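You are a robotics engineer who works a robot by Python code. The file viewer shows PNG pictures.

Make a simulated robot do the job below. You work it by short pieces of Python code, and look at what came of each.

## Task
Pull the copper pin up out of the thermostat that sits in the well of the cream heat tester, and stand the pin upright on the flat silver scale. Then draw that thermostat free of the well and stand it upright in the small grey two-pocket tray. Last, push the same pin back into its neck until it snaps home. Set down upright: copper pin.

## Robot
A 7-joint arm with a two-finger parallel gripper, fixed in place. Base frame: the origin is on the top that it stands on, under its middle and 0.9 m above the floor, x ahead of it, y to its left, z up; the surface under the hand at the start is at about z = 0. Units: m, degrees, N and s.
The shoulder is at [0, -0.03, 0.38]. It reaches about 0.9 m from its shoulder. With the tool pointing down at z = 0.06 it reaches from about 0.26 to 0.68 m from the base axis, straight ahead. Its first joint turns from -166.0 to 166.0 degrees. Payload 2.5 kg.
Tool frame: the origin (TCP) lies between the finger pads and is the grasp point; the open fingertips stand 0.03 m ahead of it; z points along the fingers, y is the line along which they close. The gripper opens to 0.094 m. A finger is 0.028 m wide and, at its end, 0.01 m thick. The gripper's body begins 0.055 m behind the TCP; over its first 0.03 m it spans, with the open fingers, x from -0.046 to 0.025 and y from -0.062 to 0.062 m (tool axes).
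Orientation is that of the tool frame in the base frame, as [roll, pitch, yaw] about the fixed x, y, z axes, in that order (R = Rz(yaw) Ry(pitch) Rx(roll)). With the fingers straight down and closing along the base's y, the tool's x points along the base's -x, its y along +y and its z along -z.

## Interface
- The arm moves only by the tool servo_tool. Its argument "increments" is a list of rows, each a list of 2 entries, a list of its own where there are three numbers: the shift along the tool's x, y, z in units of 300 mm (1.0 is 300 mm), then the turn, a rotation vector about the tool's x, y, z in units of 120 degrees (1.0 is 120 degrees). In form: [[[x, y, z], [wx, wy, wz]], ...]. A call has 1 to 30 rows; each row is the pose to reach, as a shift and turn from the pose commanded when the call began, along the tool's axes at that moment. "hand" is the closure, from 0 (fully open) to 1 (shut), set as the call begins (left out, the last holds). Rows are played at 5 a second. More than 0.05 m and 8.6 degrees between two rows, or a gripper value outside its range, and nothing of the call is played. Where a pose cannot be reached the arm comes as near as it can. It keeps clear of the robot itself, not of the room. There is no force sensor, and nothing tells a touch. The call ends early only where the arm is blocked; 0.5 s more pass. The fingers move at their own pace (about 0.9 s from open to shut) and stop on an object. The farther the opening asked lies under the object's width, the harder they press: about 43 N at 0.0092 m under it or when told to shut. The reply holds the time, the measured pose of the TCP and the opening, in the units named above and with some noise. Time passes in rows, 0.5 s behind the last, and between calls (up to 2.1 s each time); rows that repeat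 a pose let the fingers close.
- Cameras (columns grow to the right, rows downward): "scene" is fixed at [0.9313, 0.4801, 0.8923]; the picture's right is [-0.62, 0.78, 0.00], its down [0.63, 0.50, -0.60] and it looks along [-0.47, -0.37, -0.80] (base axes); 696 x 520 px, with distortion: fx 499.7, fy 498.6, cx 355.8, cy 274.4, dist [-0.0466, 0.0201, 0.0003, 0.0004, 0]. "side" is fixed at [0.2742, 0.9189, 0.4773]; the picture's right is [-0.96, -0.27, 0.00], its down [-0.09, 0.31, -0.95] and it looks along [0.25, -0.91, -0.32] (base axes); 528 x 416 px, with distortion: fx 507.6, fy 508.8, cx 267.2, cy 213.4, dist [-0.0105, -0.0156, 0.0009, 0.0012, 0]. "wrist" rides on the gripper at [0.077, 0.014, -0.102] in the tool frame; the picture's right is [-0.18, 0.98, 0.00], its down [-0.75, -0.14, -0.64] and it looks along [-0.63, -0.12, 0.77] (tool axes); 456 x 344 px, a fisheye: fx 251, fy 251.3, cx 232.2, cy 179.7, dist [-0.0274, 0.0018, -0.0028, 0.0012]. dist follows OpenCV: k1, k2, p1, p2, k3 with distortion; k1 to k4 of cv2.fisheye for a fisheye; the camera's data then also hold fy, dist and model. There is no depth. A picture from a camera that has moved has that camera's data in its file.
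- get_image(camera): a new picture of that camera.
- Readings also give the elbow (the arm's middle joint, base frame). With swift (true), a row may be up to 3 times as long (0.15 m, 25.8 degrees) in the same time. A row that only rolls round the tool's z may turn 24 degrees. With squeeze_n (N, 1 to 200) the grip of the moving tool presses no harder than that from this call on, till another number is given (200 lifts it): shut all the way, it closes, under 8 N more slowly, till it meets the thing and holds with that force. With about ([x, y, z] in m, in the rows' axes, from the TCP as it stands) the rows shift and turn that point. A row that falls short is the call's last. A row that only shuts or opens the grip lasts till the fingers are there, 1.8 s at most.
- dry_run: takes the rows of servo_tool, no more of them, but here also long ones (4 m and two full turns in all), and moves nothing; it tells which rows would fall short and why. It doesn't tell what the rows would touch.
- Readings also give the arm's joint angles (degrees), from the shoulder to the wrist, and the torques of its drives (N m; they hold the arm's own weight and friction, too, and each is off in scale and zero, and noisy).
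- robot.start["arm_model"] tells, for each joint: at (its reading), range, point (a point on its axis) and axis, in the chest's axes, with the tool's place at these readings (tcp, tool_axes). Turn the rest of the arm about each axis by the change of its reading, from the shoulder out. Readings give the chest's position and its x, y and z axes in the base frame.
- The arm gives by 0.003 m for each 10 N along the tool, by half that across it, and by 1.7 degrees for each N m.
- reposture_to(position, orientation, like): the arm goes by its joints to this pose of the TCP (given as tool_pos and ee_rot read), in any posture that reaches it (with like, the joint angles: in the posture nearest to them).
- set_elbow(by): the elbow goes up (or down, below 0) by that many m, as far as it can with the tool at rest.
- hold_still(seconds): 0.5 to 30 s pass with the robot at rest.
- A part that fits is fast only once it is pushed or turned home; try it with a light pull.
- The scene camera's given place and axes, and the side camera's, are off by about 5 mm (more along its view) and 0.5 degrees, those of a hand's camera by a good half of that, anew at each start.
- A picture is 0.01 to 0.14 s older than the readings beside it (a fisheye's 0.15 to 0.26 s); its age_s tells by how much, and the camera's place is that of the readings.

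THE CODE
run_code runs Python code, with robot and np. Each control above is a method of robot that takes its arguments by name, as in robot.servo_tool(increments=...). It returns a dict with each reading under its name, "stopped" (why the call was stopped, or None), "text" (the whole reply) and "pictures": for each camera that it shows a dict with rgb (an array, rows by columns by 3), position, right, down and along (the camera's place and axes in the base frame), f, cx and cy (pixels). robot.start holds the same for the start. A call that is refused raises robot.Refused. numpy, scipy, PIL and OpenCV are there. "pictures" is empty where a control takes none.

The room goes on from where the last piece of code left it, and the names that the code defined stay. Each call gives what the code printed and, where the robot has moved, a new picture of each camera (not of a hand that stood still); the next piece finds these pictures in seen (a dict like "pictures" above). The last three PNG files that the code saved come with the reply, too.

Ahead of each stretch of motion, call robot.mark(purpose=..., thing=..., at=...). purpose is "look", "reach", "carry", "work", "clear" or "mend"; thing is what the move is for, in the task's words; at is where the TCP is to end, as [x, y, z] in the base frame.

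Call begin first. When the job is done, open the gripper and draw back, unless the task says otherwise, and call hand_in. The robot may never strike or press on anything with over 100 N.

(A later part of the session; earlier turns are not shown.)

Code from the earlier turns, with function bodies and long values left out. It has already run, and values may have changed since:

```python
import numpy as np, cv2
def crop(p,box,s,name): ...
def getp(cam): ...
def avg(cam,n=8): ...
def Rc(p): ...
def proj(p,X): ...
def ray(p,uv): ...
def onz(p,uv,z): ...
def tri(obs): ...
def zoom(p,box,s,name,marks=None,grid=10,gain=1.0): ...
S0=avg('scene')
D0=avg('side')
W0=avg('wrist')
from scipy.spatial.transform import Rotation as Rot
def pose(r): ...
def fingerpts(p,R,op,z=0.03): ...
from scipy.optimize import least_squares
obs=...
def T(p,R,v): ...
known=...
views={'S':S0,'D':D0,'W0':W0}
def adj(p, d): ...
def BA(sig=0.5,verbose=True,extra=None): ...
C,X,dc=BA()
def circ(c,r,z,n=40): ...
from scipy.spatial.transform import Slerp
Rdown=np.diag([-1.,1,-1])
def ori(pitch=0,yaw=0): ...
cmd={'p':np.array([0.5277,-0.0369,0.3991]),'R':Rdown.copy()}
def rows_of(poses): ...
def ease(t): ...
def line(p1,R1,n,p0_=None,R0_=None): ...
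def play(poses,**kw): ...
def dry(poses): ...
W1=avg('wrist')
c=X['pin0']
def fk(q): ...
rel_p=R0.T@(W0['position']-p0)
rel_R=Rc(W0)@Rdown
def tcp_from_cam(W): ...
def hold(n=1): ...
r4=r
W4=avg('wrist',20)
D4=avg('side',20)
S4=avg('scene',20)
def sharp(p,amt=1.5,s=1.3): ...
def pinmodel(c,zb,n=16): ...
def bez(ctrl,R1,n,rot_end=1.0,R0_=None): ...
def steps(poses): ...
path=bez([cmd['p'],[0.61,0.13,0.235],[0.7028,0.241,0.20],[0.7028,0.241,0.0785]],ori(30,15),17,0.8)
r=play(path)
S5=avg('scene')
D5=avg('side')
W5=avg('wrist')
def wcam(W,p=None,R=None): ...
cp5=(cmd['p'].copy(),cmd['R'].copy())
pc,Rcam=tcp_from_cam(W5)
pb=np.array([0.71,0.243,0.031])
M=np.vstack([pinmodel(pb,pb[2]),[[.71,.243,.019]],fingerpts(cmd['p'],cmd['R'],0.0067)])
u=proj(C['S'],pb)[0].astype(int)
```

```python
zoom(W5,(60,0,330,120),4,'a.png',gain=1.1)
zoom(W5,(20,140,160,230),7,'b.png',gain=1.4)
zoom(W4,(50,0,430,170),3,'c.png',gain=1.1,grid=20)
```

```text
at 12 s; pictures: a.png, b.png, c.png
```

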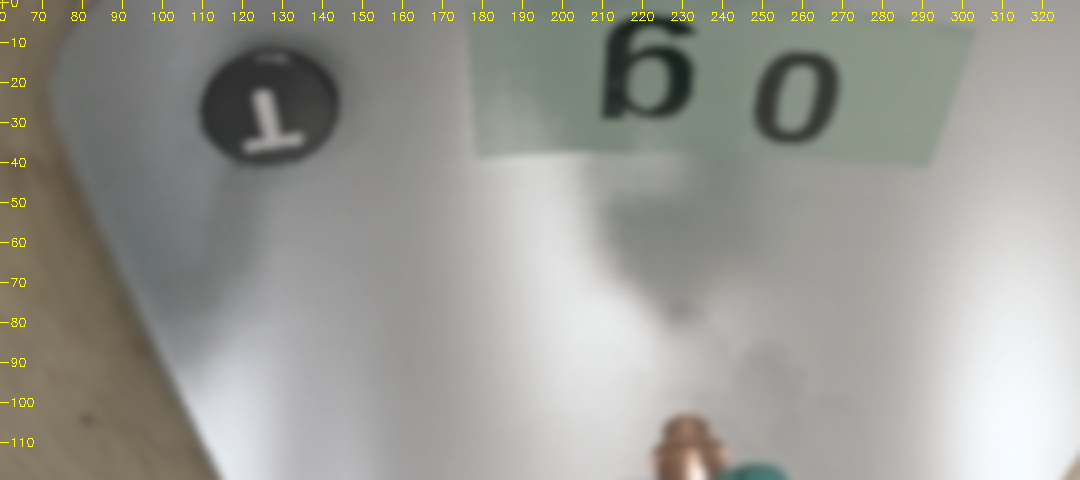

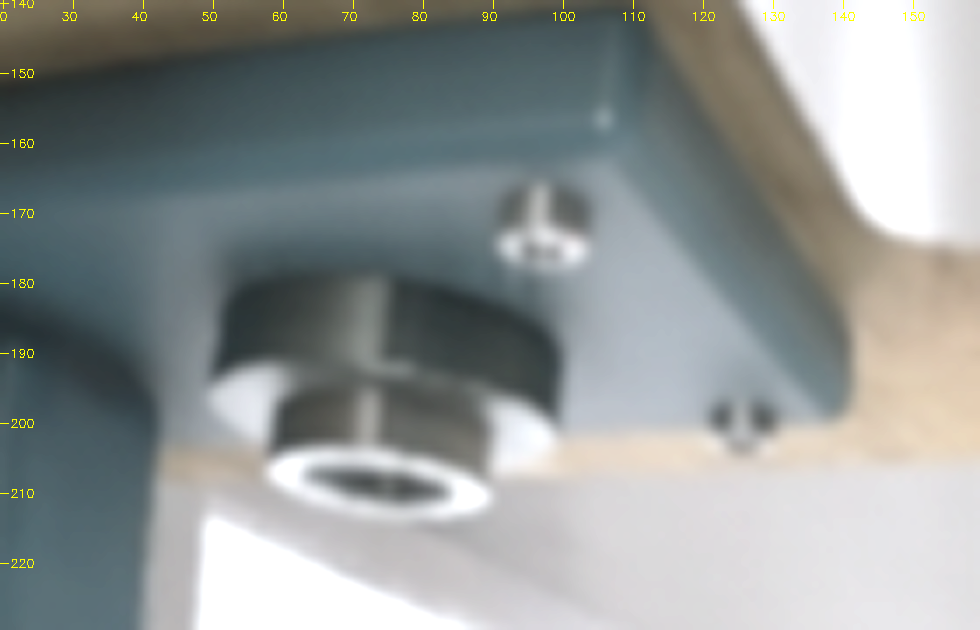

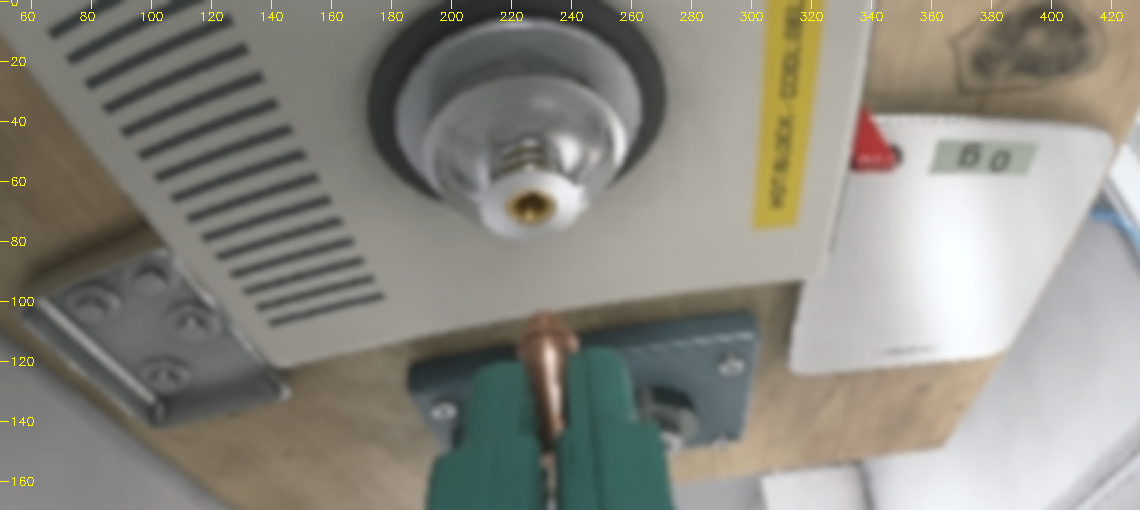

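```python
def add(v,d):
    for k,uv in d.items(): obs.setdefault(k,{})[v]=uv
views['W0']=wcam(W0,np.array([0.5277,-0.0369,0.3991]),Rdown)
views['W1']=wcam(W1,np.array([0.5206,0.0322,0.2126]),ori(30))
views['W4']=wcam(W4,np.array([0.5416,0.0322,0.2185]),ori(30))
views['W5']=wcam(W5,*cp5)
add('W1',{'y4':(299.3,91.7),'y3':(313,90.5),'v3':(145.8,120.2),'v4':(182.8,112.2),'v1':(77.2,31.5),'v2':(125.8,9.5),'d1':(358.8,58.8),'d2':(391.8,58.8),'d3':(388.8,68.8),'d4':(356.5,68.8),'b1':(292.5,130.2),'pin0':(233.8,120.8)})
add('W4',{'y4':(300.2,75.8),'y3':(314.8,75.2),'v3':(139.5,107.8),'v4':(177.5,97.8),'d1':(361.5,46.2),'d2':(395.8,46.8),'d3':(392.2,57.8),'d4':(358.8,57.5),'b1':(293.2,121.8),'b3':(197.2,136.8),'neck':(226.6,68.3)})
add('S',{'neck':(291.2,268.4)});add('D',{'neck':(251.3,226.0)})
add('W5',{'btn':(126.7,26.7),'d4':(178.2,39),'d3':(291.8,41.2),'d2':(303,7),'b1':(97.2,175),'b2':(125.7,202.7),'pr':(73.7,208.6)})
import inspect
def BA(sig=0.5,verbose=True,extra=None,only=None):
    names=[n for n in obs if len(obs[n])>=2]
    wv=[v for v in views if v[0]=='W']
    X0=np.array([tri([(views[v],uv) for v,uv in obs[n].items()])[0] for n in names])
    nc=18+6*len(wv)
    def cams(x):
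        c={'S':adj(S0,x[0:6]),'D':adj(D0,x[6:12])}
        for i,v in enumerate(wv): c[v]=adj(views[v],x[12:18]+x[18+6*i:24+6*i])
        return c
    pr=np.r_[[.004,.004,.007],[.007]*3,[.004,.004,.007],[.007]*3,[.0025,.0025,.004],[.004]*3,np.tile([.0008]*3+[.002]*3,len(wv))]
    idx={v:[i for i,n in enumerate(names) if v in obs[n]] for v in views}
    uvs={v:np.array([obs[names[i]][v] for i in idx[v]]) for v in views}
    def res(x):
        c=cams(x);X=x[nc:].reshape(-1,3);r=[x[:nc]/pr]
        for v in views:
            if idx[v]: r.append(((proj(c[v],X[idx[v]])-uvs[v])/sig).ravel())
        for v,Xk,uv,s in known: r.append((proj(c[v],Xk)[0]-uv)/s)
        for uvk,Xt,s in toolpts: r.append((proj(adj(wcam(W0,np.zeros(3),np.eye(3)),x[12:18]),Xt)[0]-uvk)/s)
        if extra: r.append(extra(c,dict(zip(names,X))))
        return np.concatenate(r)
    s=least_squares(res,np.r_[np.zeros(nc),X0.ravel()],loss='soft_l1',f_scale=1.5,x_scale=.001)
    x=s.x;c=cams(x);X=dict(zip(names,x[nc:].reshape(-1,3)))
    cov=np.linalg.inv(s.jac.T@s.jac);sd=np.sqrt(np.diag(cov))
    if verbose:
        print('cams',wv);print(x[:nc].reshape(-1,6))
        for i,n in enumerate(names):
            if only is None or n in only: print(n,X[n],(sd[nc+3*i:nc+3*i+3]*1000).round(1),{v:tuple((proj(c[v],X[n])[0]-uv).round(1).tolist()) for v,uv in obs[n].items()})
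        for v,Xk,uv,s_ in known: print(v,(proj(c[v],Xk)[0]-uv).round(1),end='; ')
    return c,X,x[:18]
known=[k for k in known if k[0]!='W0']
toolpts=[((153.5,134),(.0135,-.0482,.0295),2),((167.5,167),(-.0135,-.0482,.0295),2),((313.5,107.5),(.0135,.0482,.0295),2),((314,147),(-.0135,.0482,.0295),2),((202.5,124),(.0135,-.0173,.0295),1.5),((261.3,114.3),(.0135,.0173,.0295),1.5)]
def flat(c,X):
    z=[X[k][2] for k in ('d1','d2','d3','d4')];z2=[X[k][2] for k in ('y1','y2','y3','y4','v1','v2','v3','v4')]
    return np.r_[(z-np.mean(z))/.0002,(z2-np.mean(z2))/.0003,(X['tA'][2]-X['tB'][2])/.0002]
C,X,dc=BA(extra=flat)
TC=adj(wcam(W0,np.zeros(3),np.eye(3)),dc[12:18])
print(TC['position'])
# pin foot: ray in W5, cut with the vertical line 7.5 mm ahead of the TCP
for dx in (0.0065,0.0075,0.0085):
    v=ray(C['W5'],(231.0,105.7)); e=np.array([np.cos(np.radians(15)),np.sin(np.radians(15)),0]); o=C['W5']['position']
    tcp=o-cp5[1]@TC['position']
    t=((tcp-o)@e+dx)/(v@e); print(dx,o+t*v,tcp)
```

```text
cams ['W0', 'W1', 'W4', 'W5']
[[ 0.0048 -0.0014 -0.0046  0.0035 -0.0036 -0.006 ]
 [-0.002  -0.0011  0.0051 -0.0027 -0.003   0.0014]
 [-0.005   0.0022  0.0009  0.0033 -0.0043  0.0013]
 [-0.      0.0002  0.      0.001  -0.0013  0.0009]
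 [ 0.0007  0.0004 -0.0002  0.0001 -0.0015  0.0002]
 [ 0.     -0.0009  0.0001 -0.0003  0.0003 -0.0002]
 [-0.0007 -0.0002  0.0001 -0.0006  0.0012 -0.0006]]
y1 [0.4846 0.1002 0.0965] [1. 1. 1.] {'S': (-0.4, -0.0), 'D': (0.2, 0.1), 'W0': (0.2, 0.0)}
y2 [0.4839 0.1143 0.0965] [1. 1. 1.] {'S': (0.4, 0.0), 'D': (-0.6, -0.2), 'W0': (-0.3, -0.3)}
y3 [0.6142 0.1148 0.0966] [1.  0.8 0.9] {'S': (0.6, 0.2), 'D': (-1.0, -0.4), 'W0': (-0.4, 0.2), 'W1': (-0.1, -0.0), 'W4': (-0.1, -0.6)}
y4 [0.6145 0.0996 0.0965] [1.  0.7 0.9] {'S': (-0.0, -0.0), 'D': (0.4, 0.0), 'W0': (-0.2, 0.2), 'W1': (0.0, 0.1), 'W4': (0.2, 0.1)}
btn [0.6557 0.1873 0.0203] [1.2 0.9 1.4] {'S': (0.7, 0.1), 'D': (0.2, 0.4), 'W0': (-0.1, 0.1), 'W5': (-0.1, 0.2)}
sp1 [0.7247 0.0118 0.0013] [1.3 1.2 1.6] {'S': (0.1, -0.0), 'D': (0.1, 0.1), 'W0': (-0.0, 0.3)}
v1 [ 0.4776 -0.0723  0.0966] [0.9 0.9 1. ] {'S': (-0.2, -0.1), 'D': (-0.2, 0.3), 'W0': (-0.1, 0.0), 'W1': (-0.0, -0.1)}
v2 [ 0.4779 -0.0278  0.0965] [0.9 0.8 1. ] {'S': (-0.2, 0.1), 'D': (-0.4, 0.1), 'W0': (0.4, -0.2), 'W1': (-0.2, -0.1)}
v3 [ 0.6179 -0.0732  0.0965] [1.1 0.9 1. ] {'S': (-0.2, -0.0), 'D': (0.7, -0.2), 'W0': (-0.1, 0.1), 'W1': (0.4, 0.3), 'W4': (-0.0, -0.3)}
v4 [ 0.6178 -0.0281  0.0964] [1.  0.8 1. ] {'S': (0.1, -0.2), 'D': (-0.1, -0.5), 'W0': (0.2, 0.0), 'W1': (-0.0, -0.1), 'W4': (0.0, 0.1)}
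b1 [0.808  0.1167 0.0321] [1.4 1.  1.2] {'S': (-0.5, 0.1), 'D': (-0.4, -0.2), 'W0': (1.0, -0.5), 'W1': (0.1, -0.2), 'W4': (0.2, 0.3), 'W5': (-0.4, -0.3)}
b2 [0.9113 0.1171 0.0319] [1.7 1.2 1.4] {'S': (-0.1, 0.1), 'D': (0.1, -0.1), 'W0': (0.1, -0.3), 'W5': (-0.0, 0.0)}
b3 [ 0.8068 -0.0586  0.0327] [1.8 1.3 1.6] {'D': (0.1, 0.0), 'W0': (-0.1, 0.2), 'W4': (0.1, -0.1)}
d1 [0.6445 0.2115 0.0196] [1.2 1.  1.1] {'S': (-0.4, 0.2), 'D': (0.2, 0.1), 'W1': (0.2, -0.2), 'W4': (0.0, 0.0)}
d2 [0.6432 0.2717 0.0195] [1.1 1.1 1.1] {'S': (0.3, -0.9), 'D': (-0.7, 0.0), 'W1': (0.7, -0.2), 'W4': (0.0, 0.2), 'W5': (-0.2, 0.0)}
d3 [0.6666 0.2725 0.0195] [1.2 1.1 1.1] {'S': (0.3, -0.3), 'D': (-0.1, -0.1), 'W1': (-0.3, -0.1), 'W4': (-0.4, -0.0), 'W5': (0.2, 0.1)}
d4 [0.6674 0.2124 0.0196] [1.1 0.9 1.1] {'S': (-0.1, 0.3), 'D': (0.8, 0.1), 'W1': (-0.4, 0.4), 'W4': (-0.1, 0.1), 'W5': (0.2, -0.1)}
pr [0.8583 0.0634 0.0527] [1.5 1.2 1.3] {'S': (-0.3, -0.4), 'D': (0.1, 0.3), 'W0': (0.5, 0.2), 'W5': (0.0, -0.1)}
pin0 [0.5494 0.0323 0.1654] [0.9 0.7 0.9] {'S': (0.1, 0.3), 'D': (0.3, 0.0), 'W0': (-0.4, -0.0), 'W1': (0.1, 0.1)}
tA [0.4242 0.2059 0.0185] [1.1 1.5 1.5] {'S': (0.1, 0.2), 'D': (0.1, -0.2)}
tB [0.4244 0.2782 0.0185] [1.2 1.5 1.5] {'S': (-0.1, 0.0), 'D': (0.0, 0.1)}
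f1 [0.3119 0.278  0.0428] [1.2 1.7 1.8] {'S': (0.0, -0.0), 'D': (-0.0, 0.0)}
f2 [0.2404 0.2777 0.0426] [1.3 1.9 1.9] {'S': (-0.0, 0.1), 'D': (0.0, -0.0)}
f3 [0.1684 0.2778 0.0427] [1.5 2.1 2.1] {'S': (0.0, -0.1), 'D': (-0.0, 0.0)}
f4 [0.2404 0.2057 0.0429] [1.3 1.9 1.9] {'S': (-0.0, 0.1), 'D': (0.0, -0.0)}
h5 [0.1563 0.0872 0.0181] [1.6 2.3 2.2] {'S': (-0.0, 0.1), 'D': (0.0, -0.0)}
neck [0.55   0.0325 0.1374] [0.9 0.7 1. ] {'W4': (-0.0, -0.0), 'S': (0.1, -0.1), 'D': (-0.2, 0.0)}
S [0.3 0.2]; S [ 0.  -0.1]; S [-0.3 -0.1]; S [0.  0.2]; S [0.6 0. ]; S [-0.2  0. ]; D [-0.2  0.2]; D [-0.   0.1]; D [ 0. -0.]; [ 0.0764  0.0117 -0.1002]
0.0065 [0.7091 0.2423 0.0335] [0.7029 0.2404 0.0782]
0.0075 [0.7101 0.2425 0.0328] [0.7029 0.2404 0.0782]
0.0085 [0.711  0.2426 0.032 ] [0.7029 0.2404 0.0782]
at 12 s; pictures: none, as the robot has not moved
```

```python
r=play(line([0.7028,0.241,0.0661],ori(30,15),7)); r6=r
S6=avg('scene');D6=avg('side');W6=avg('wrist')
zoom(W6,(160,0,310,150),6,'a.png',gain=1.1)
zoom(D6,(95,285,185,345),11,'b.png',gain=1.2)
```

```text
t 13.5 stopped None pos [0.7041 0.2413 0.0653] err mm [ 1.3  0.3 -0.8] rot err [ 0.08  0.02 -0.15] open 0.0067
  q [-22.9, 80.6, -2.3, 45.1, -4.1, 24.6, 11.4] tq [1.64, -31.12, 0.47, -5.3, -0.07, -0.54, -0.11]
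at 14 s; pictures: scene, wrist, side, a.png, b.png
```

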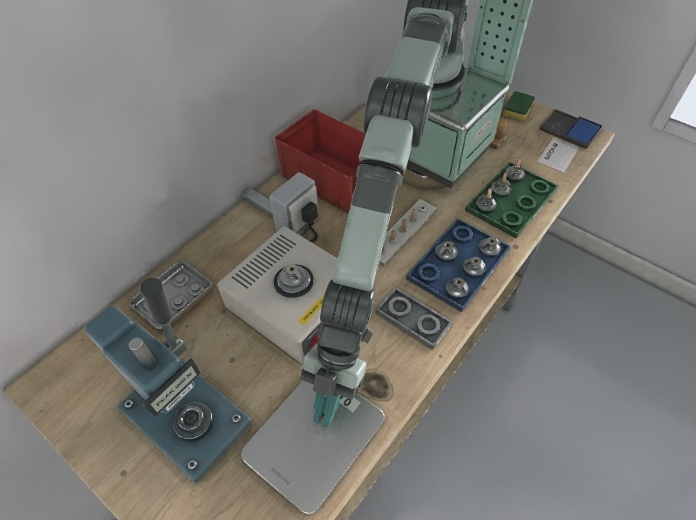

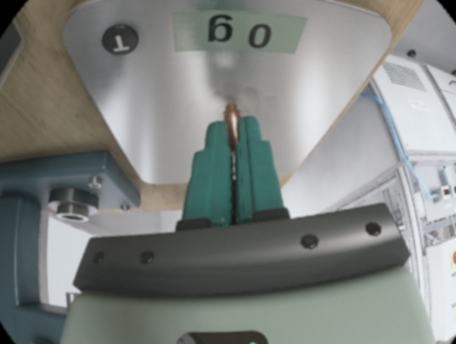

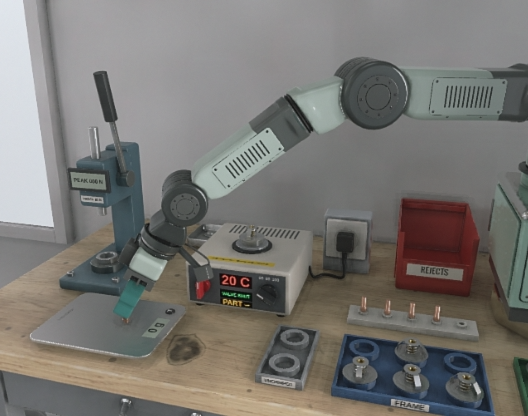

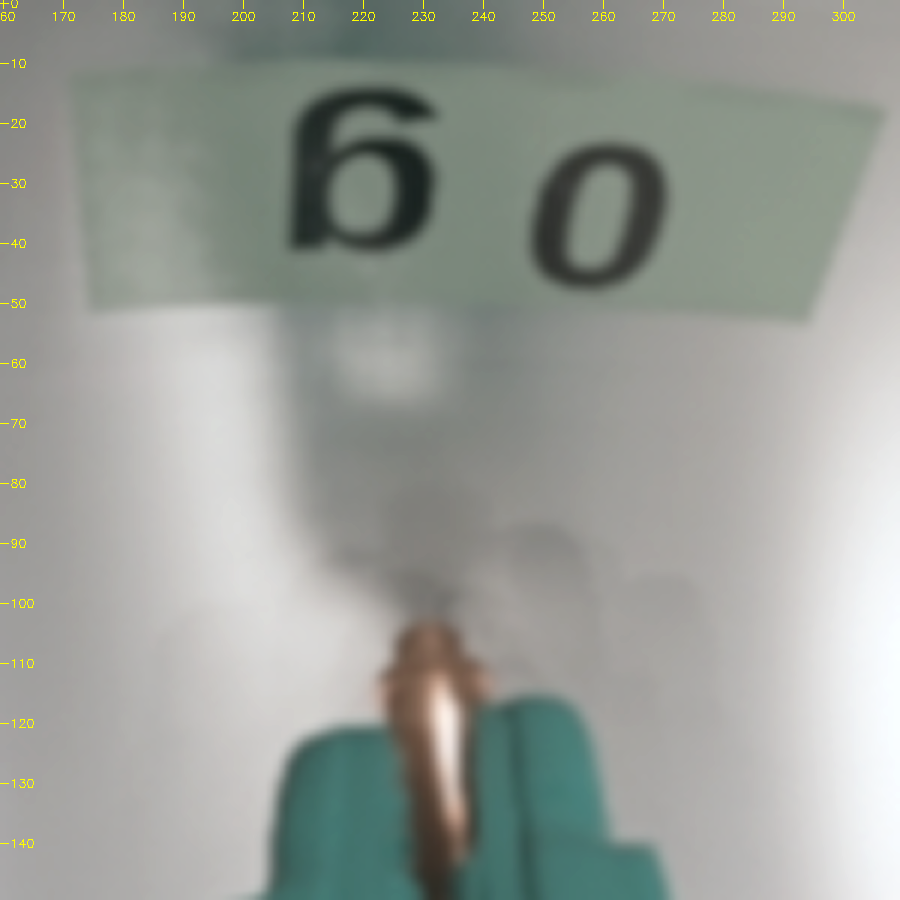

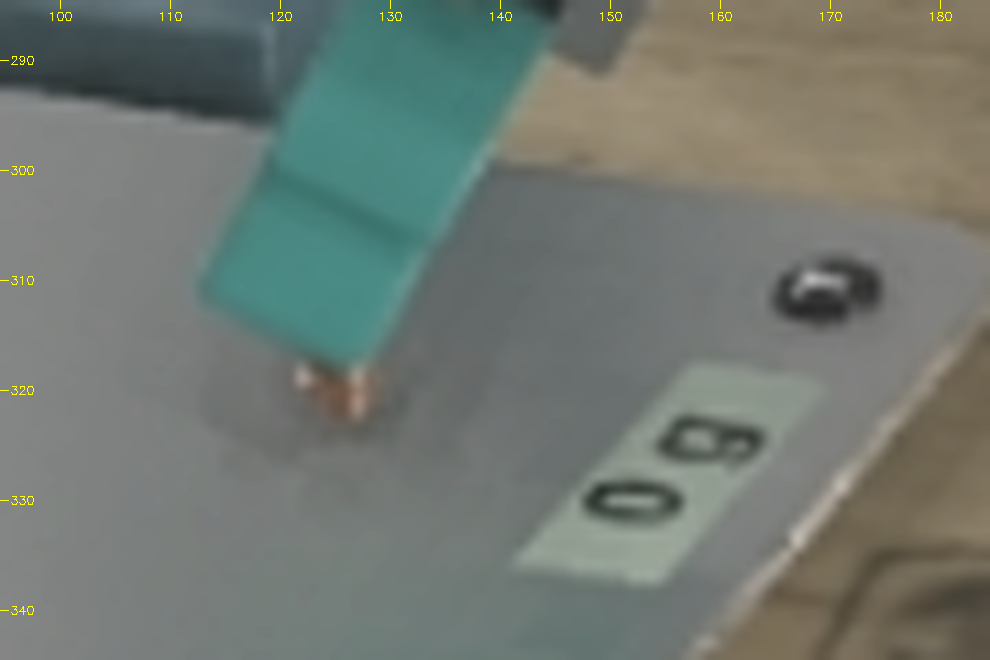

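```python
def pnp_shift(cam0,pts,uvs,rot=False):
    def f(d):
        q=dict(cam0);q['position']=cam0['position']+d[:3]
        if rot:
            Rn=Rc(cam0)@Rot.from_rotvec(d[3:6]).as_matrix().T; q['right'],q['down'],q['along']=Rn
        return q
    s=least_squares(lambda d:np.r_[(proj(f(d),pts)-uvs).ravel()/0.4,(d[3:]/.002 if rot else [])],np.zeros(6 if rot else 3),x_scale=.001)
    return s.x,f(s.x),s.fun
pts=np.array([X[k] for k in('d1','d2','d3','d4')])
d,C6,res=pnp_shift(C['W5'],pts,np.array([(171,11.8),(307,17.5),(294.3,53.2),(174.3,51.5)]))
print(d,res)
print(onz(C6,(231,105.7),0.0193),onz(C['D'],(125.8,322.3),0.0193))
# dense shift between W5 and W6 on the display plane
def plane_track(camA,imA,camB0,imB,box,z,res=0.0004,dof=(0,1,2)):
    xs=np.arange(box[0],box[1],res);ys=np.arange(box[2],box[3],res)
    G=np.array([[x,y,z] for x in xs for y in ys])
    from scipy.ndimage import map_coordinates as mc, gaussian_filter as gf
    hp=lambda im:(lambda g:gf(g,0.8)-gf(g,5))(im['rgb'].astype(float).mean(2))
    a=hp(imA);b=hp(imB);ua=proj(camA,G);ok=(ua[:,1]>2)&(ua[:,0]>2)&(ua[:,0]<453);G=G[ok];ua=ua[ok]
    va=mc(a,[ua[:,1],ua[:,0]],order=1);va=(va-va.mean())/va.std()
    def f(d):
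        q=dict(camB0);q['position']=camB0['position']+d;u=proj(q,G);vb=mc(b,[u[:,1],u[:,0]],order=1,mode='nearest');return (vb-vb.mean())/vb.std()-va
    s=least_squares(f,np.zeros(3),x_scale=.001,diff_step=None,method='lm');return camB0['position']+s.x-camA['position'],np.sqrt(np.mean(s.fun**2))
print(plane_track(C['W5'],W5,C6,W6,(0.645,0.672,0.175,0.277),0.0195))
```

```text
[-0.      0.0011 -0.0102] [-2.0372  2.4859 -0.2301 -0.595   1.1659 -1.0633  1.88   -1.106 ]
[0.7143 0.2443 0.0193] [0.7125 0.241  0.0193]
(array([-0.    ,  0.0015, -0.0107]), np.float64(0.17920260565347482))
at 14 s; pictures: none, as the robot has not moved
```

```python
print(tri([(C6,(231,105.7)),(C['D'],(125.8,322.3))]))
r=play(line([0.7028,0.241,0.0641],ori(30,15),3)); r7=r
S7=avg('scene');D7=avg('side');W7=avg('wrist')
print(plane_track(C6,W6,C6,W7,(0.64,0.672,0.175,0.277),0.0195))
print(tcp_from_cam(W6)[0],tcp_from_cam(W7)[0])
zoom(W7,(160,0,310,150),6,'a.png',gain=1.1)
zoom(D7,(95,285,185,345),11,'b.png',gain=1.2)
```

```text
(array([0.7109, 0.2438, 0.0215]), [array([ 0.07, -0.54]), array([-0.11, -0.17])])
t 14.2 stopped None pos [0.7032 0.2402 0.0634] err mm [ 0.4 -0.8 -0.7] rot err [ 0.08  0.02 -0.15] open 0.0067
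  q [-22.8, 80.8, -2.3, 45.0, -4.1, 24.5, 11.4] tq [1.39, -30.95, 0.05, -5.18, -0.07, -0.61, -0.02]
(array([ 0.0003, -0.0005, -0.0018]), np.float64(0.09600605910021602))
[0.7027 0.2404 0.0678] [0.7037 0.2402 0.0663]
at 14 s; pictures: scene, wrist, side, a.png, b.png
```

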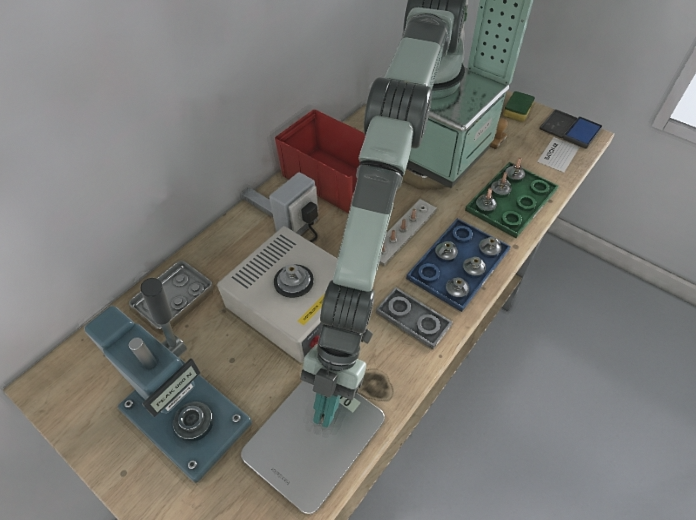

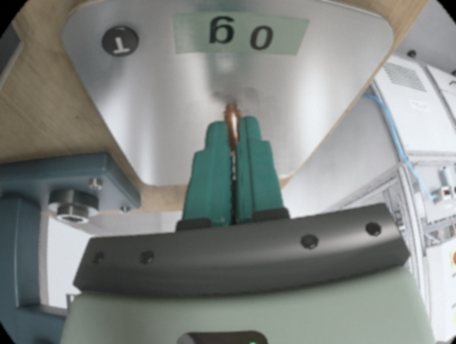

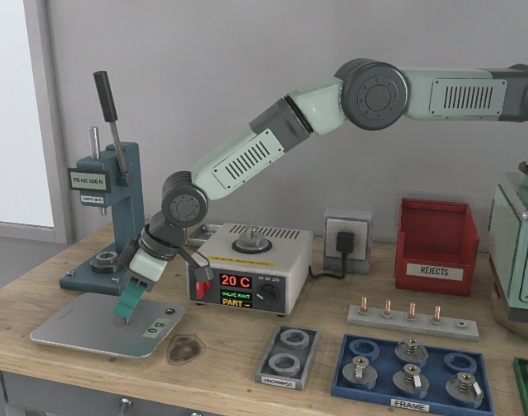

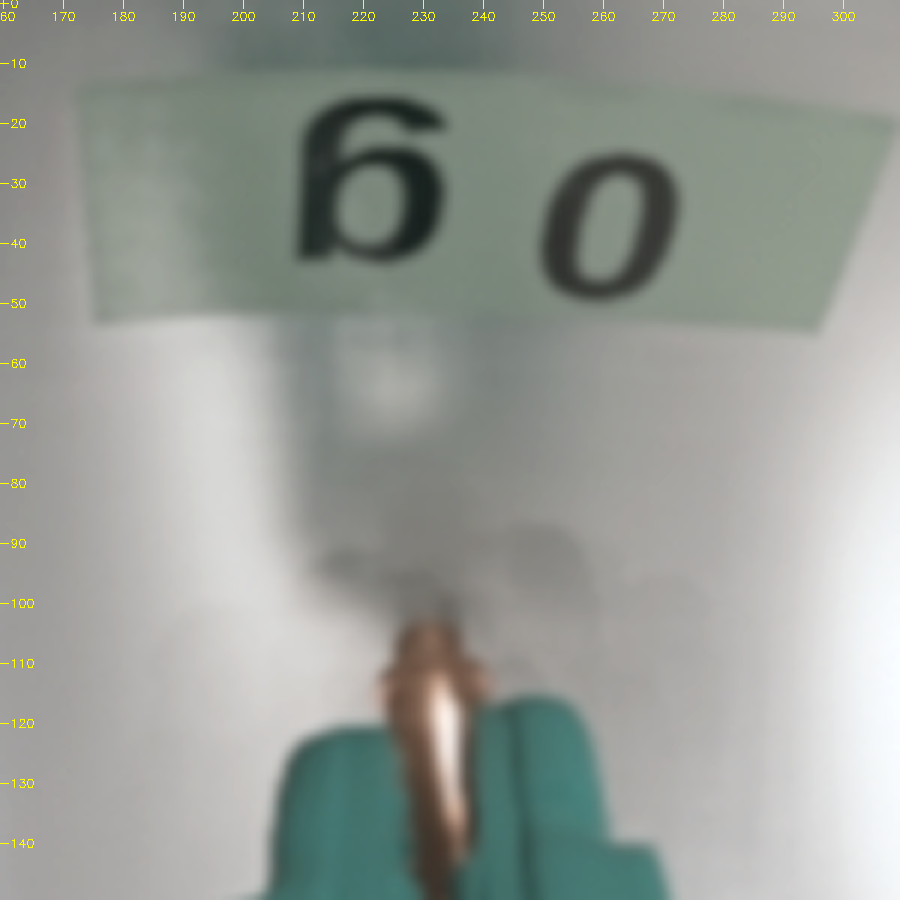

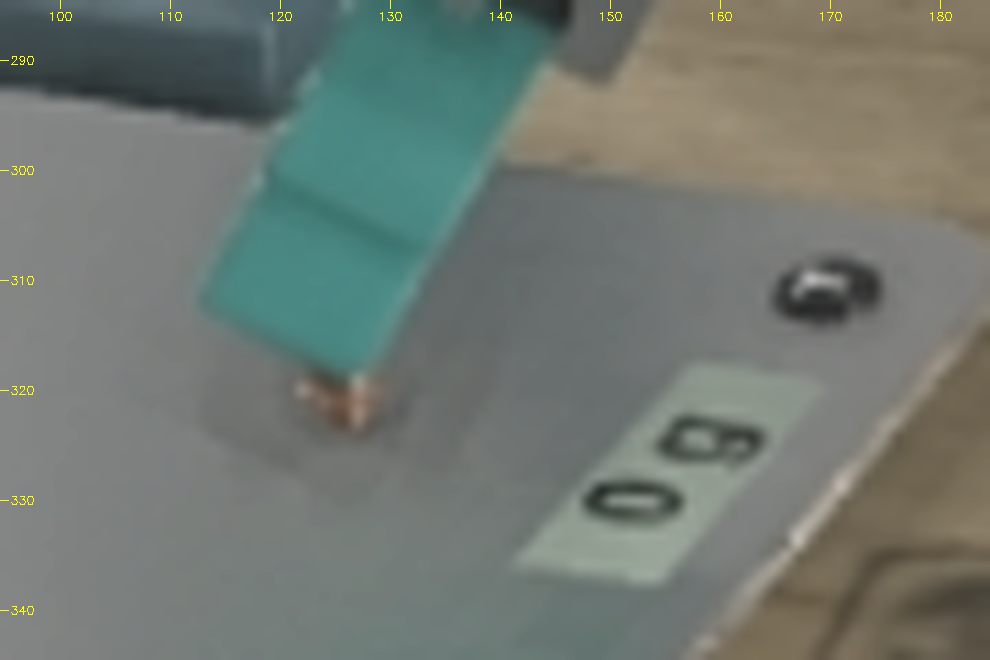

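```python
r=play(line([0.7028,0.241,0.0631],ori(30,15),2)); r8=r
S8=avg('scene');D8=avg('side');W8=avg('wrist')
print(plane_track(C6,W6,C6,W8,(0.64,0.672,0.175,0.277),0.0195))
print(tcp_from_cam(W8)[0])
zoom(W8,(160,0,310,150),6,'a.png',gain=1.1)
zoom(D8,(95,285,185,345),11,'b.png',gain=1.2)
```

```text
t 14.8 stopped None pos [0.7028 0.2415 0.0653] err mm [0.  0.5 2.2] rot err [ 0.08  0.02 -0.05] open 0.0067
  q [-23.0, 80.9, -2.5, 45.0, -4.1, 24.4, 11.6] tq [1.77, -28.93, 0.66, -4.74, 0.01, -0.42, -0.1]
(array([-0.0002,  0.0002, -0.0022]), np.float64(0.9797969214991207))
[0.7031 0.24   0.0665]
at 15 s; pictures: scene, wrist, side, a.png, b.png
```

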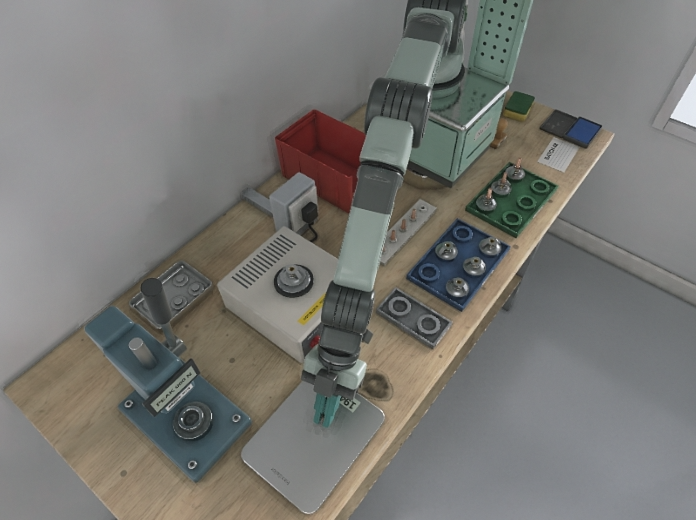

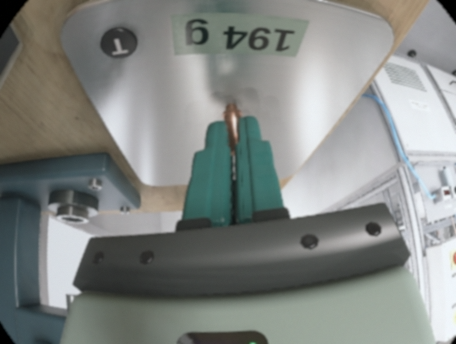

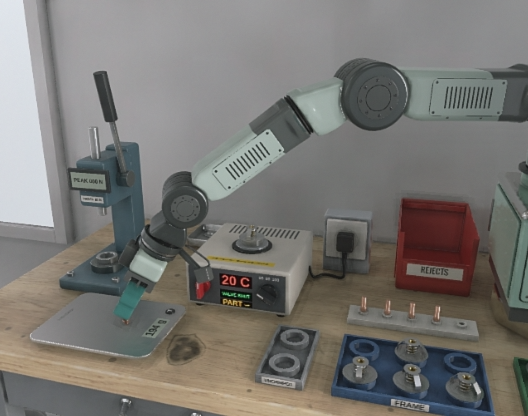

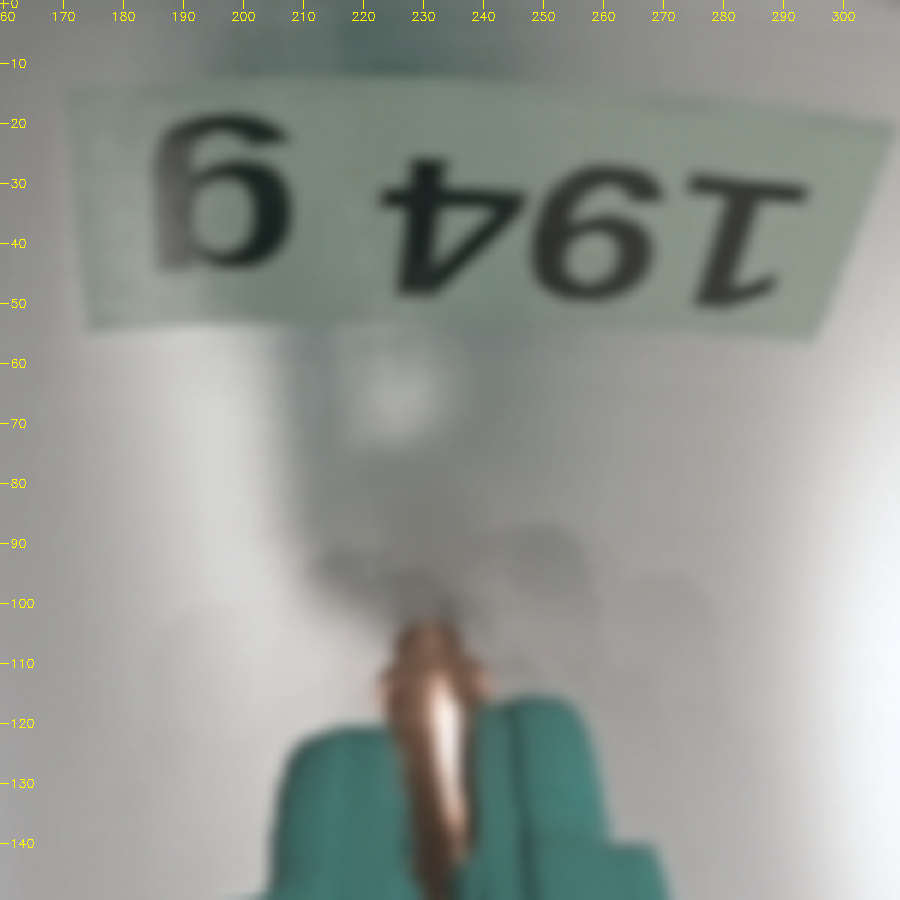

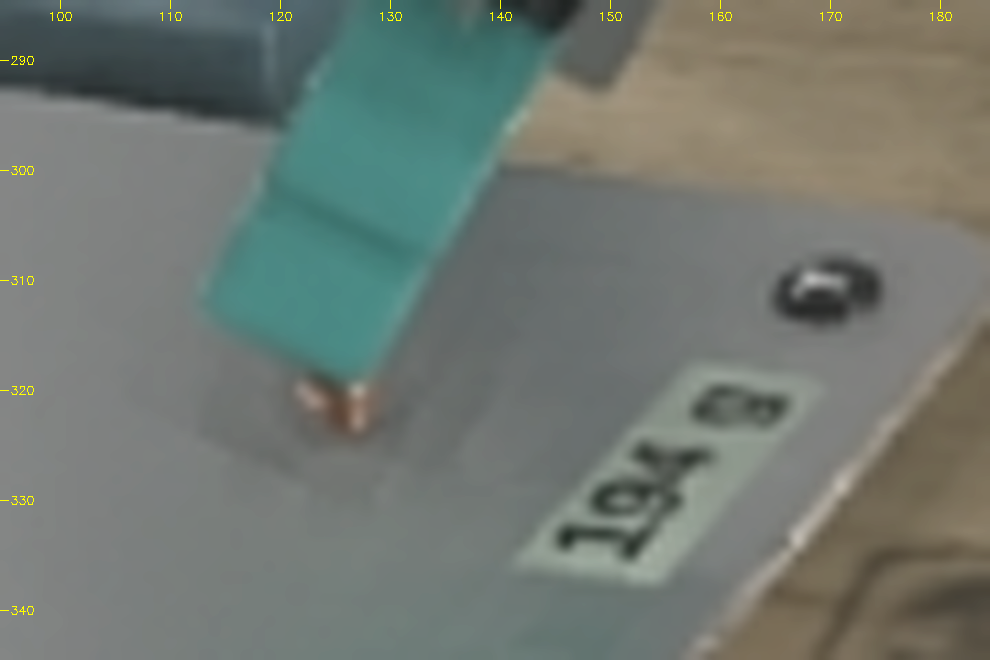

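```python
robot.mark(purpose='clear',thing='copper pin',at=[0.66,0.2295,0.14])
r=play(hold(1),hand=1.0,squeeze_n=3)
Wq=avg('wrist',3)
r=play(hold(1),hand=0.62); r9=r
S9=avg('scene');D9=avg('side');W9=avg('wrist')
zoom(Wq,(160,0,310,170),5,'c.png',gain=1.1)
zoom(W9,(160,0,310,170),6,'a.png',gain=1.1)
zoom(D9,(95,285,185,345),11,'b.png',gain=1.2)
```

```text
t 15.5 stopped None pos [0.7028 0.2415 0.0652] err mm [0.  0.5 2.1] rot err [ 0.08  0.02 -0.05] open 0.0073
  q [-23.0, 80.8, -2.5, 45.1, -4.1, 24.3, 11.6] tq [1.16, -29.31, -0.1, -4.25, -0.06, -0.44, 0.02]
t 16.3 stopped None pos [0.7026 0.2404 0.0624] err mm [-0.2 -0.6 -0.7] rot err [ 0.08  0.02 -0.05] open 0.0353
  q [-23.0, 81.0, -2.5, 45.1, -4.1, 24.2, 11.6] tq [1.41, -31.33, 0.24, -4.83, -0.03, -0.55, -0.05]
at 16 s; pictures: scene, wrist, side, c.png, a.png, b.png
```

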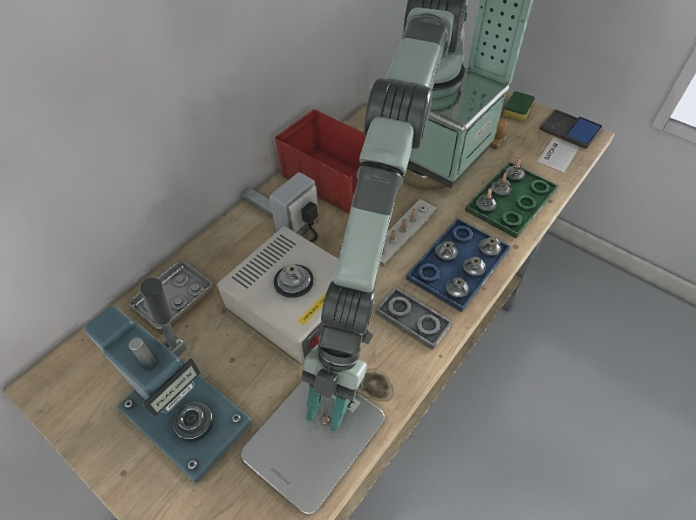

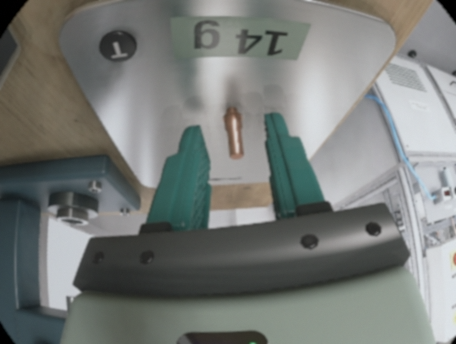

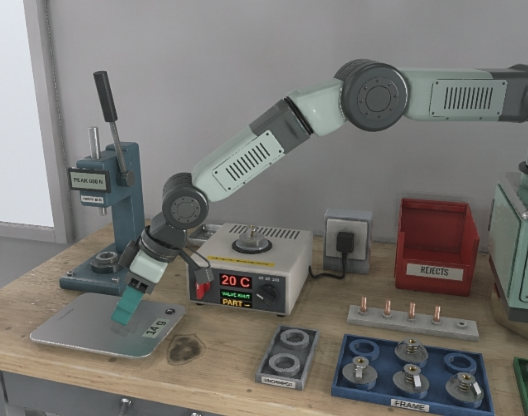

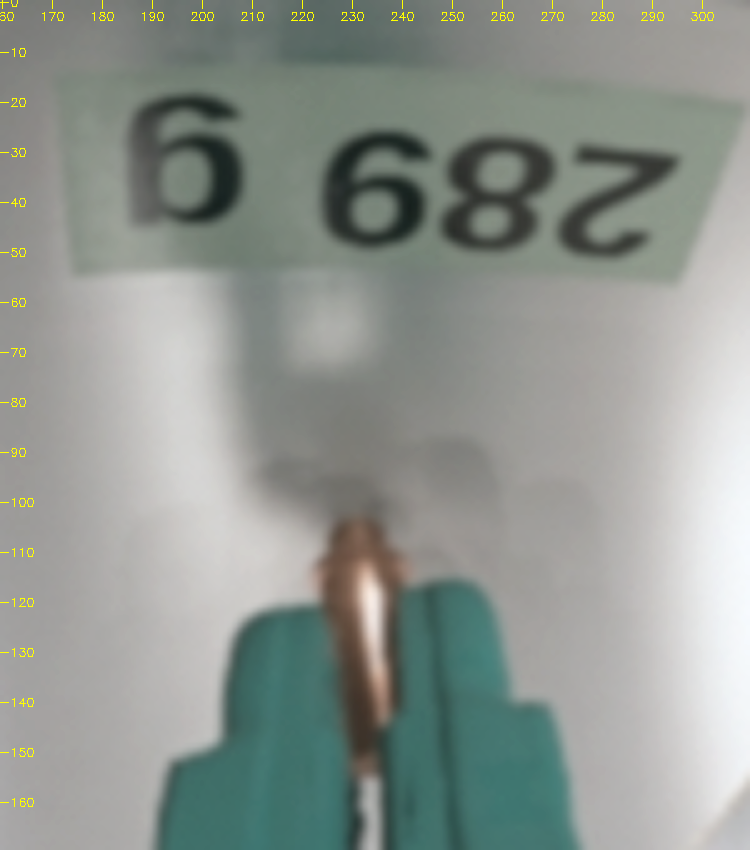

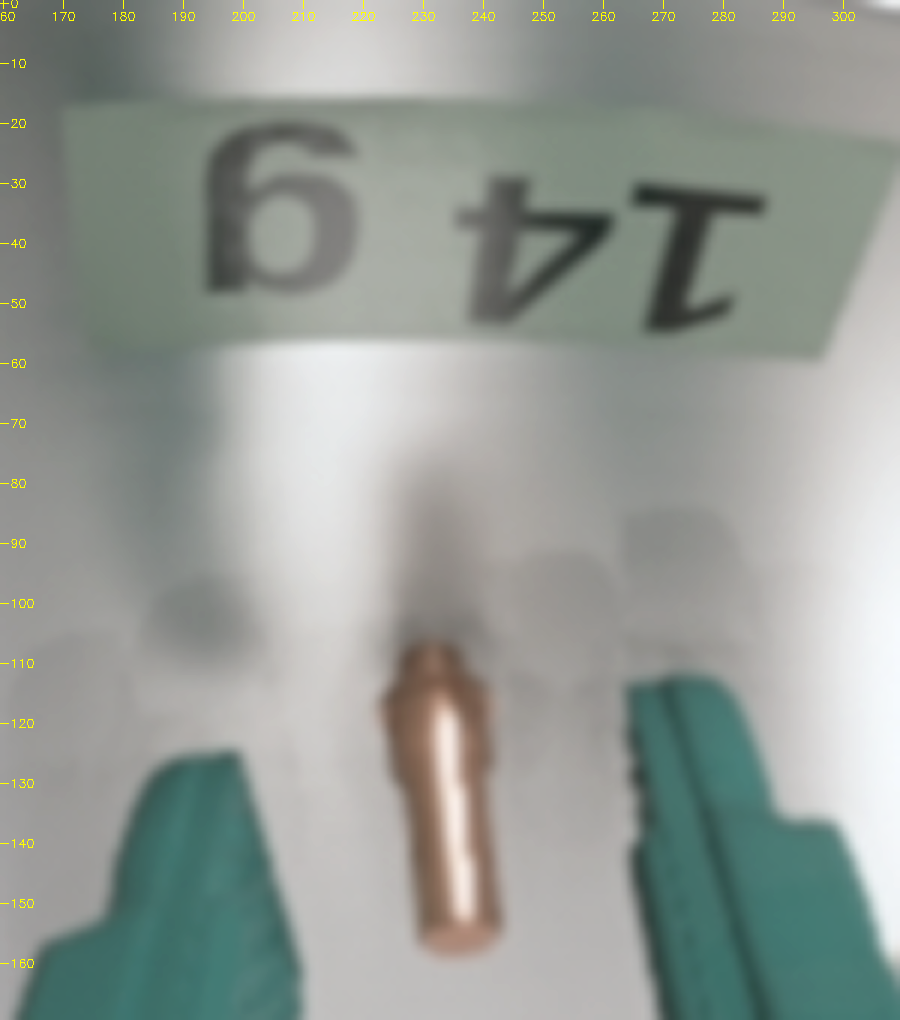

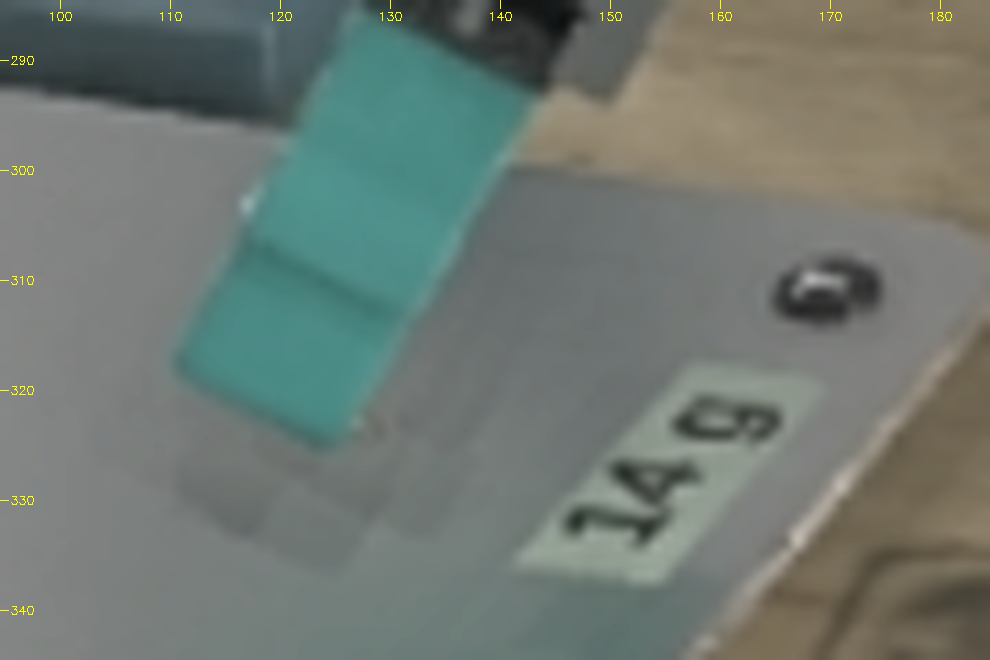

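```python
nk=X['neck'].copy()
def strut(c,ang,zt=0.1374):
    a=np.radians(ang);e=np.array([np.cos(a),np.sin(a),0]);n=np.array([-e[1],e[0],0]);L=[]
    for s in(-1,1):
        for w in(-.004,.004):
            for t in np.linspace(0,1,8):
                L.append(np.array([c[0],c[1],zt-0.001-0.015*t])+s*e*(.0115+.009*t)+n*w)
    return np.array(L)
M=np.vstack([strut(nk,88),circ(nk,.0115,nk[2],24),circ(nk,.0245,nk[2]-.022)])
zoom(S9,(270,250,315,300),18,'a.png',gain=1.3,marks=proj(C['S'],M))
zoom(D9,(230,215,275,256),18,'b.png',gain=1.3,marks=proj(C['D'],M))
zoom(W4,(180,15,275,90),10,'c.png',gain=1.2,marks=proj(C['W4'],M))
```

```text
at 16 s; pictures: a.png, b.png, c.png
```

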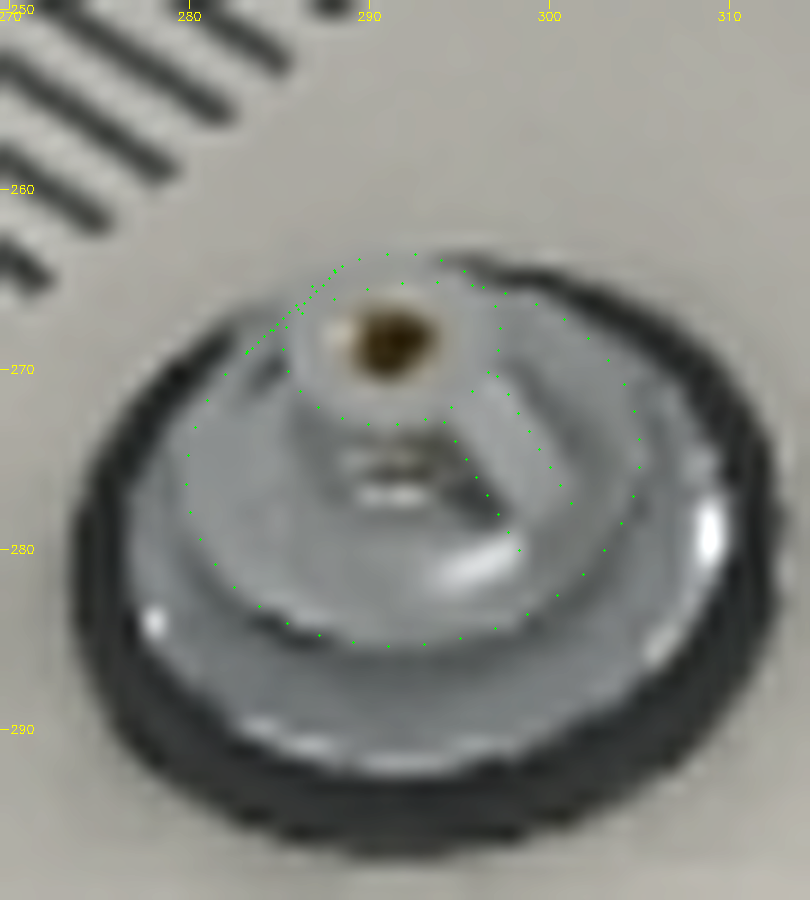

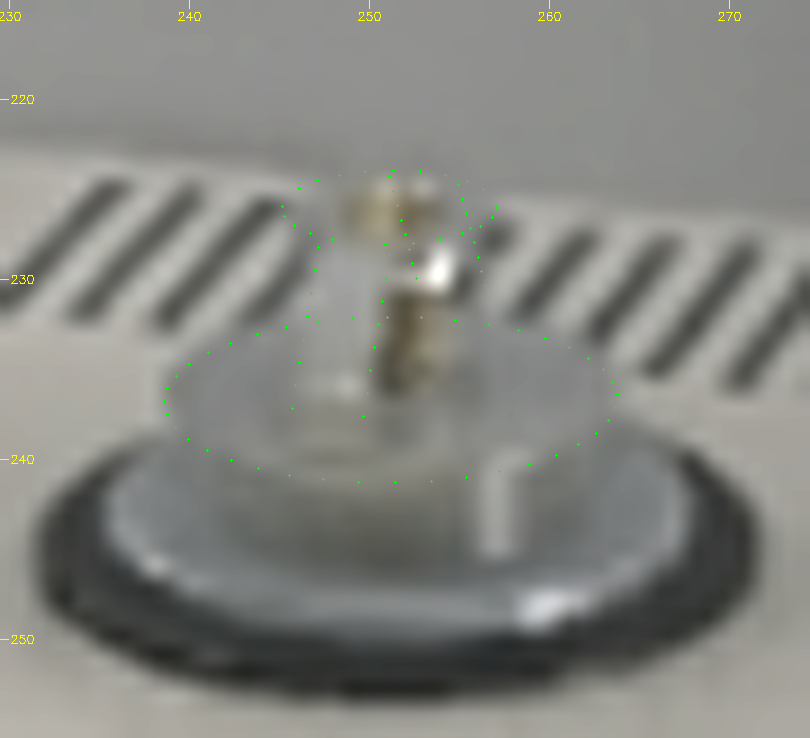

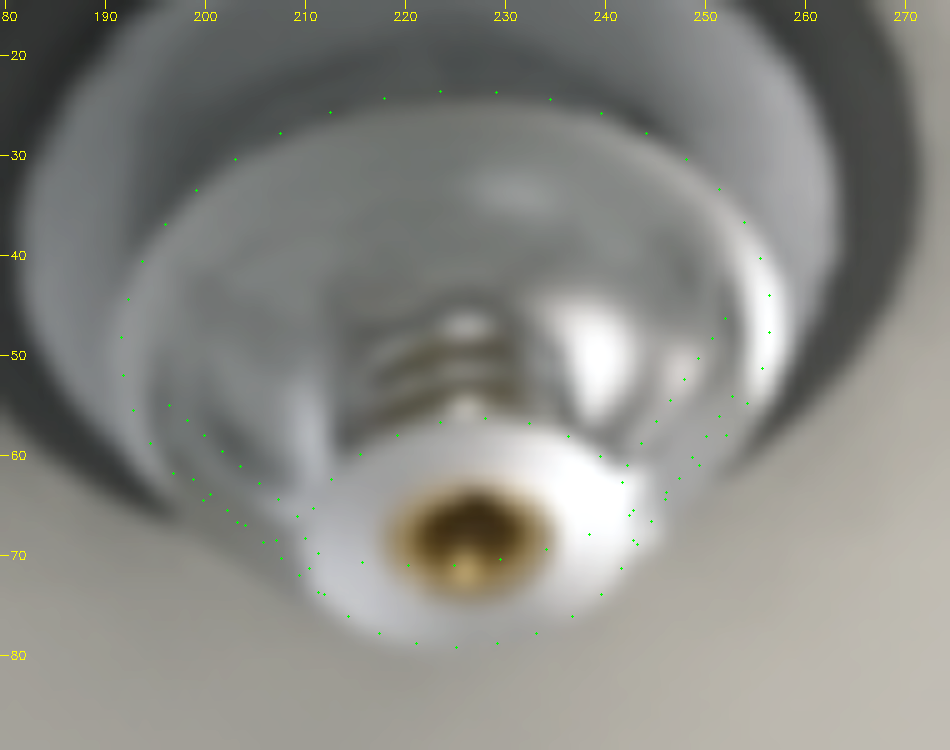

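```python
def bez(ctrl,R1,n,rot=(0,1),R0_=None):
    P=np.array(ctrl,float);A=cmd['R'] if R0_ is None else R0_
    from math import comb
    k=len(P)-1;t=np.linspace(0,1,400)
    B=sum(comb(k,i)*((1-t)**(k-i)*t**i)[:,None]*P[i] for i in range(k+1))
    L=np.r_[0,np.cumsum(np.linalg.norm(np.diff(B,axis=0),axis=1))];L/=L[-1]
    s=ease(np.arange(1,n+1)/n);sl=Slerp([0,1],Rot.from_matrix([A,R1]))
    def w(x):
        x=np.clip((x-rot[0])/(rot[1]-rot[0]),0,1); return float(0.65*ease(x)+0.35*x)
    return [(np.array([np.interp(u,L,B[:,j]) for j in range(3)]),sl(min(1,w((i+1)/n))).as_matrix()) for i,u in enumerate(s)]
pin_scale=np.array([0.7109,0.2435,0.0193])
path=bez([cmd['p'],[0.700,0.240,0.14],[0.68,0.235,0.24],[0.55,0.0325,0.29],[0.550,0.0325,0.185]],ori(0,89),22,(0.2,0.95))
print(steps(path)); 
for p,R in path: print(p, 'lowest',fingerpts(p,R,0.044)[:,2].min().round(3),'pin top in tool',(R.T@(pin_scale+[0,0,.034]-p)).round(3))
dry(path)
```

```text
(np.float64(0.027534273733763884), np.float64(6.557912520157986))
[0.7027 0.241  0.0651] lowest 0.032 pin top in tool [-0.002  0.     0.014]
[0.7024 0.2409 0.0709] lowest 0.038 pin top in tool [0.001 0.    0.02 ]
[0.7018 0.2406 0.0806] lowest 0.048 pin top in tool [0.005 0.    0.028]
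[0.7005 0.2398 0.0937] lowest 0.061 pin top in tool [0.011 0.001 0.041]
[0.698  0.2378 0.1099] lowest 0.077 pin top in tool [0.016 0.002 0.056]
[0.6938 0.2338 0.1286] lowest 0.095 pin top in tool [0.019 0.005 0.075]
[0.6874 0.2269 0.1486] lowest 0.115 pin top in tool [0.019 0.009 0.097]
[0.6786 0.2164 0.1686] lowest 0.134 pin top in tool [0.013 0.015 0.121]
[0.6676 0.2025 0.1873] lowest 0.152 pin top in tool [0.001 0.021 0.145]
[0.6547 0.1855 0.2039] lowest 0.169 pin top in tool [-0.018  0.025  0.168]
[0.6406 0.1662 0.2176] lowest 0.182 pin top in tool [-0.044  0.024  0.188]
[0.6259 0.1454 0.228 ] lowest 0.193 pin top in tool [-0.074  0.018  0.204]
[0.611 0.124 0.235] lowest 0.2 pin top in tool [-0.106  0.005  0.214]
[0.5966 0.1029 0.2384] lowest 0.204 pin top in tool [-0.138 -0.014  0.219]
[0.5831 0.0828 0.238 ] lowest 0.204 pin top in tool [-0.167 -0.038  0.217]
[0.5711 0.0648 0.2335] lowest 0.2 pin top in tool [-0.191 -0.065  0.208]
[0.5614 0.0501 0.2251] lowest 0.193 pin top in tool [-0.208 -0.093  0.194]
[0.5549 0.0401 0.2138] lowest 0.182 pin top in tool [-0.217 -0.117  0.176]
[0.5515 0.0349 0.2022] lowest 0.171 pin top in tool [-0.218 -0.136  0.158]
[0.5503 0.0329 0.1928] lowest 0.162 pin top in tool [-0.216 -0.149  0.143]
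[0.55   0.0325 0.187 ] lowest 0.157 pin top in tool [-0.214 -0.157  0.134]
[0.55   0.0325 0.185 ] lowest 0.155 pin top in tool [-0.214 -0.157  0.132]
every row is in reach
at 16 s; pictures: scene, wrist, side
```

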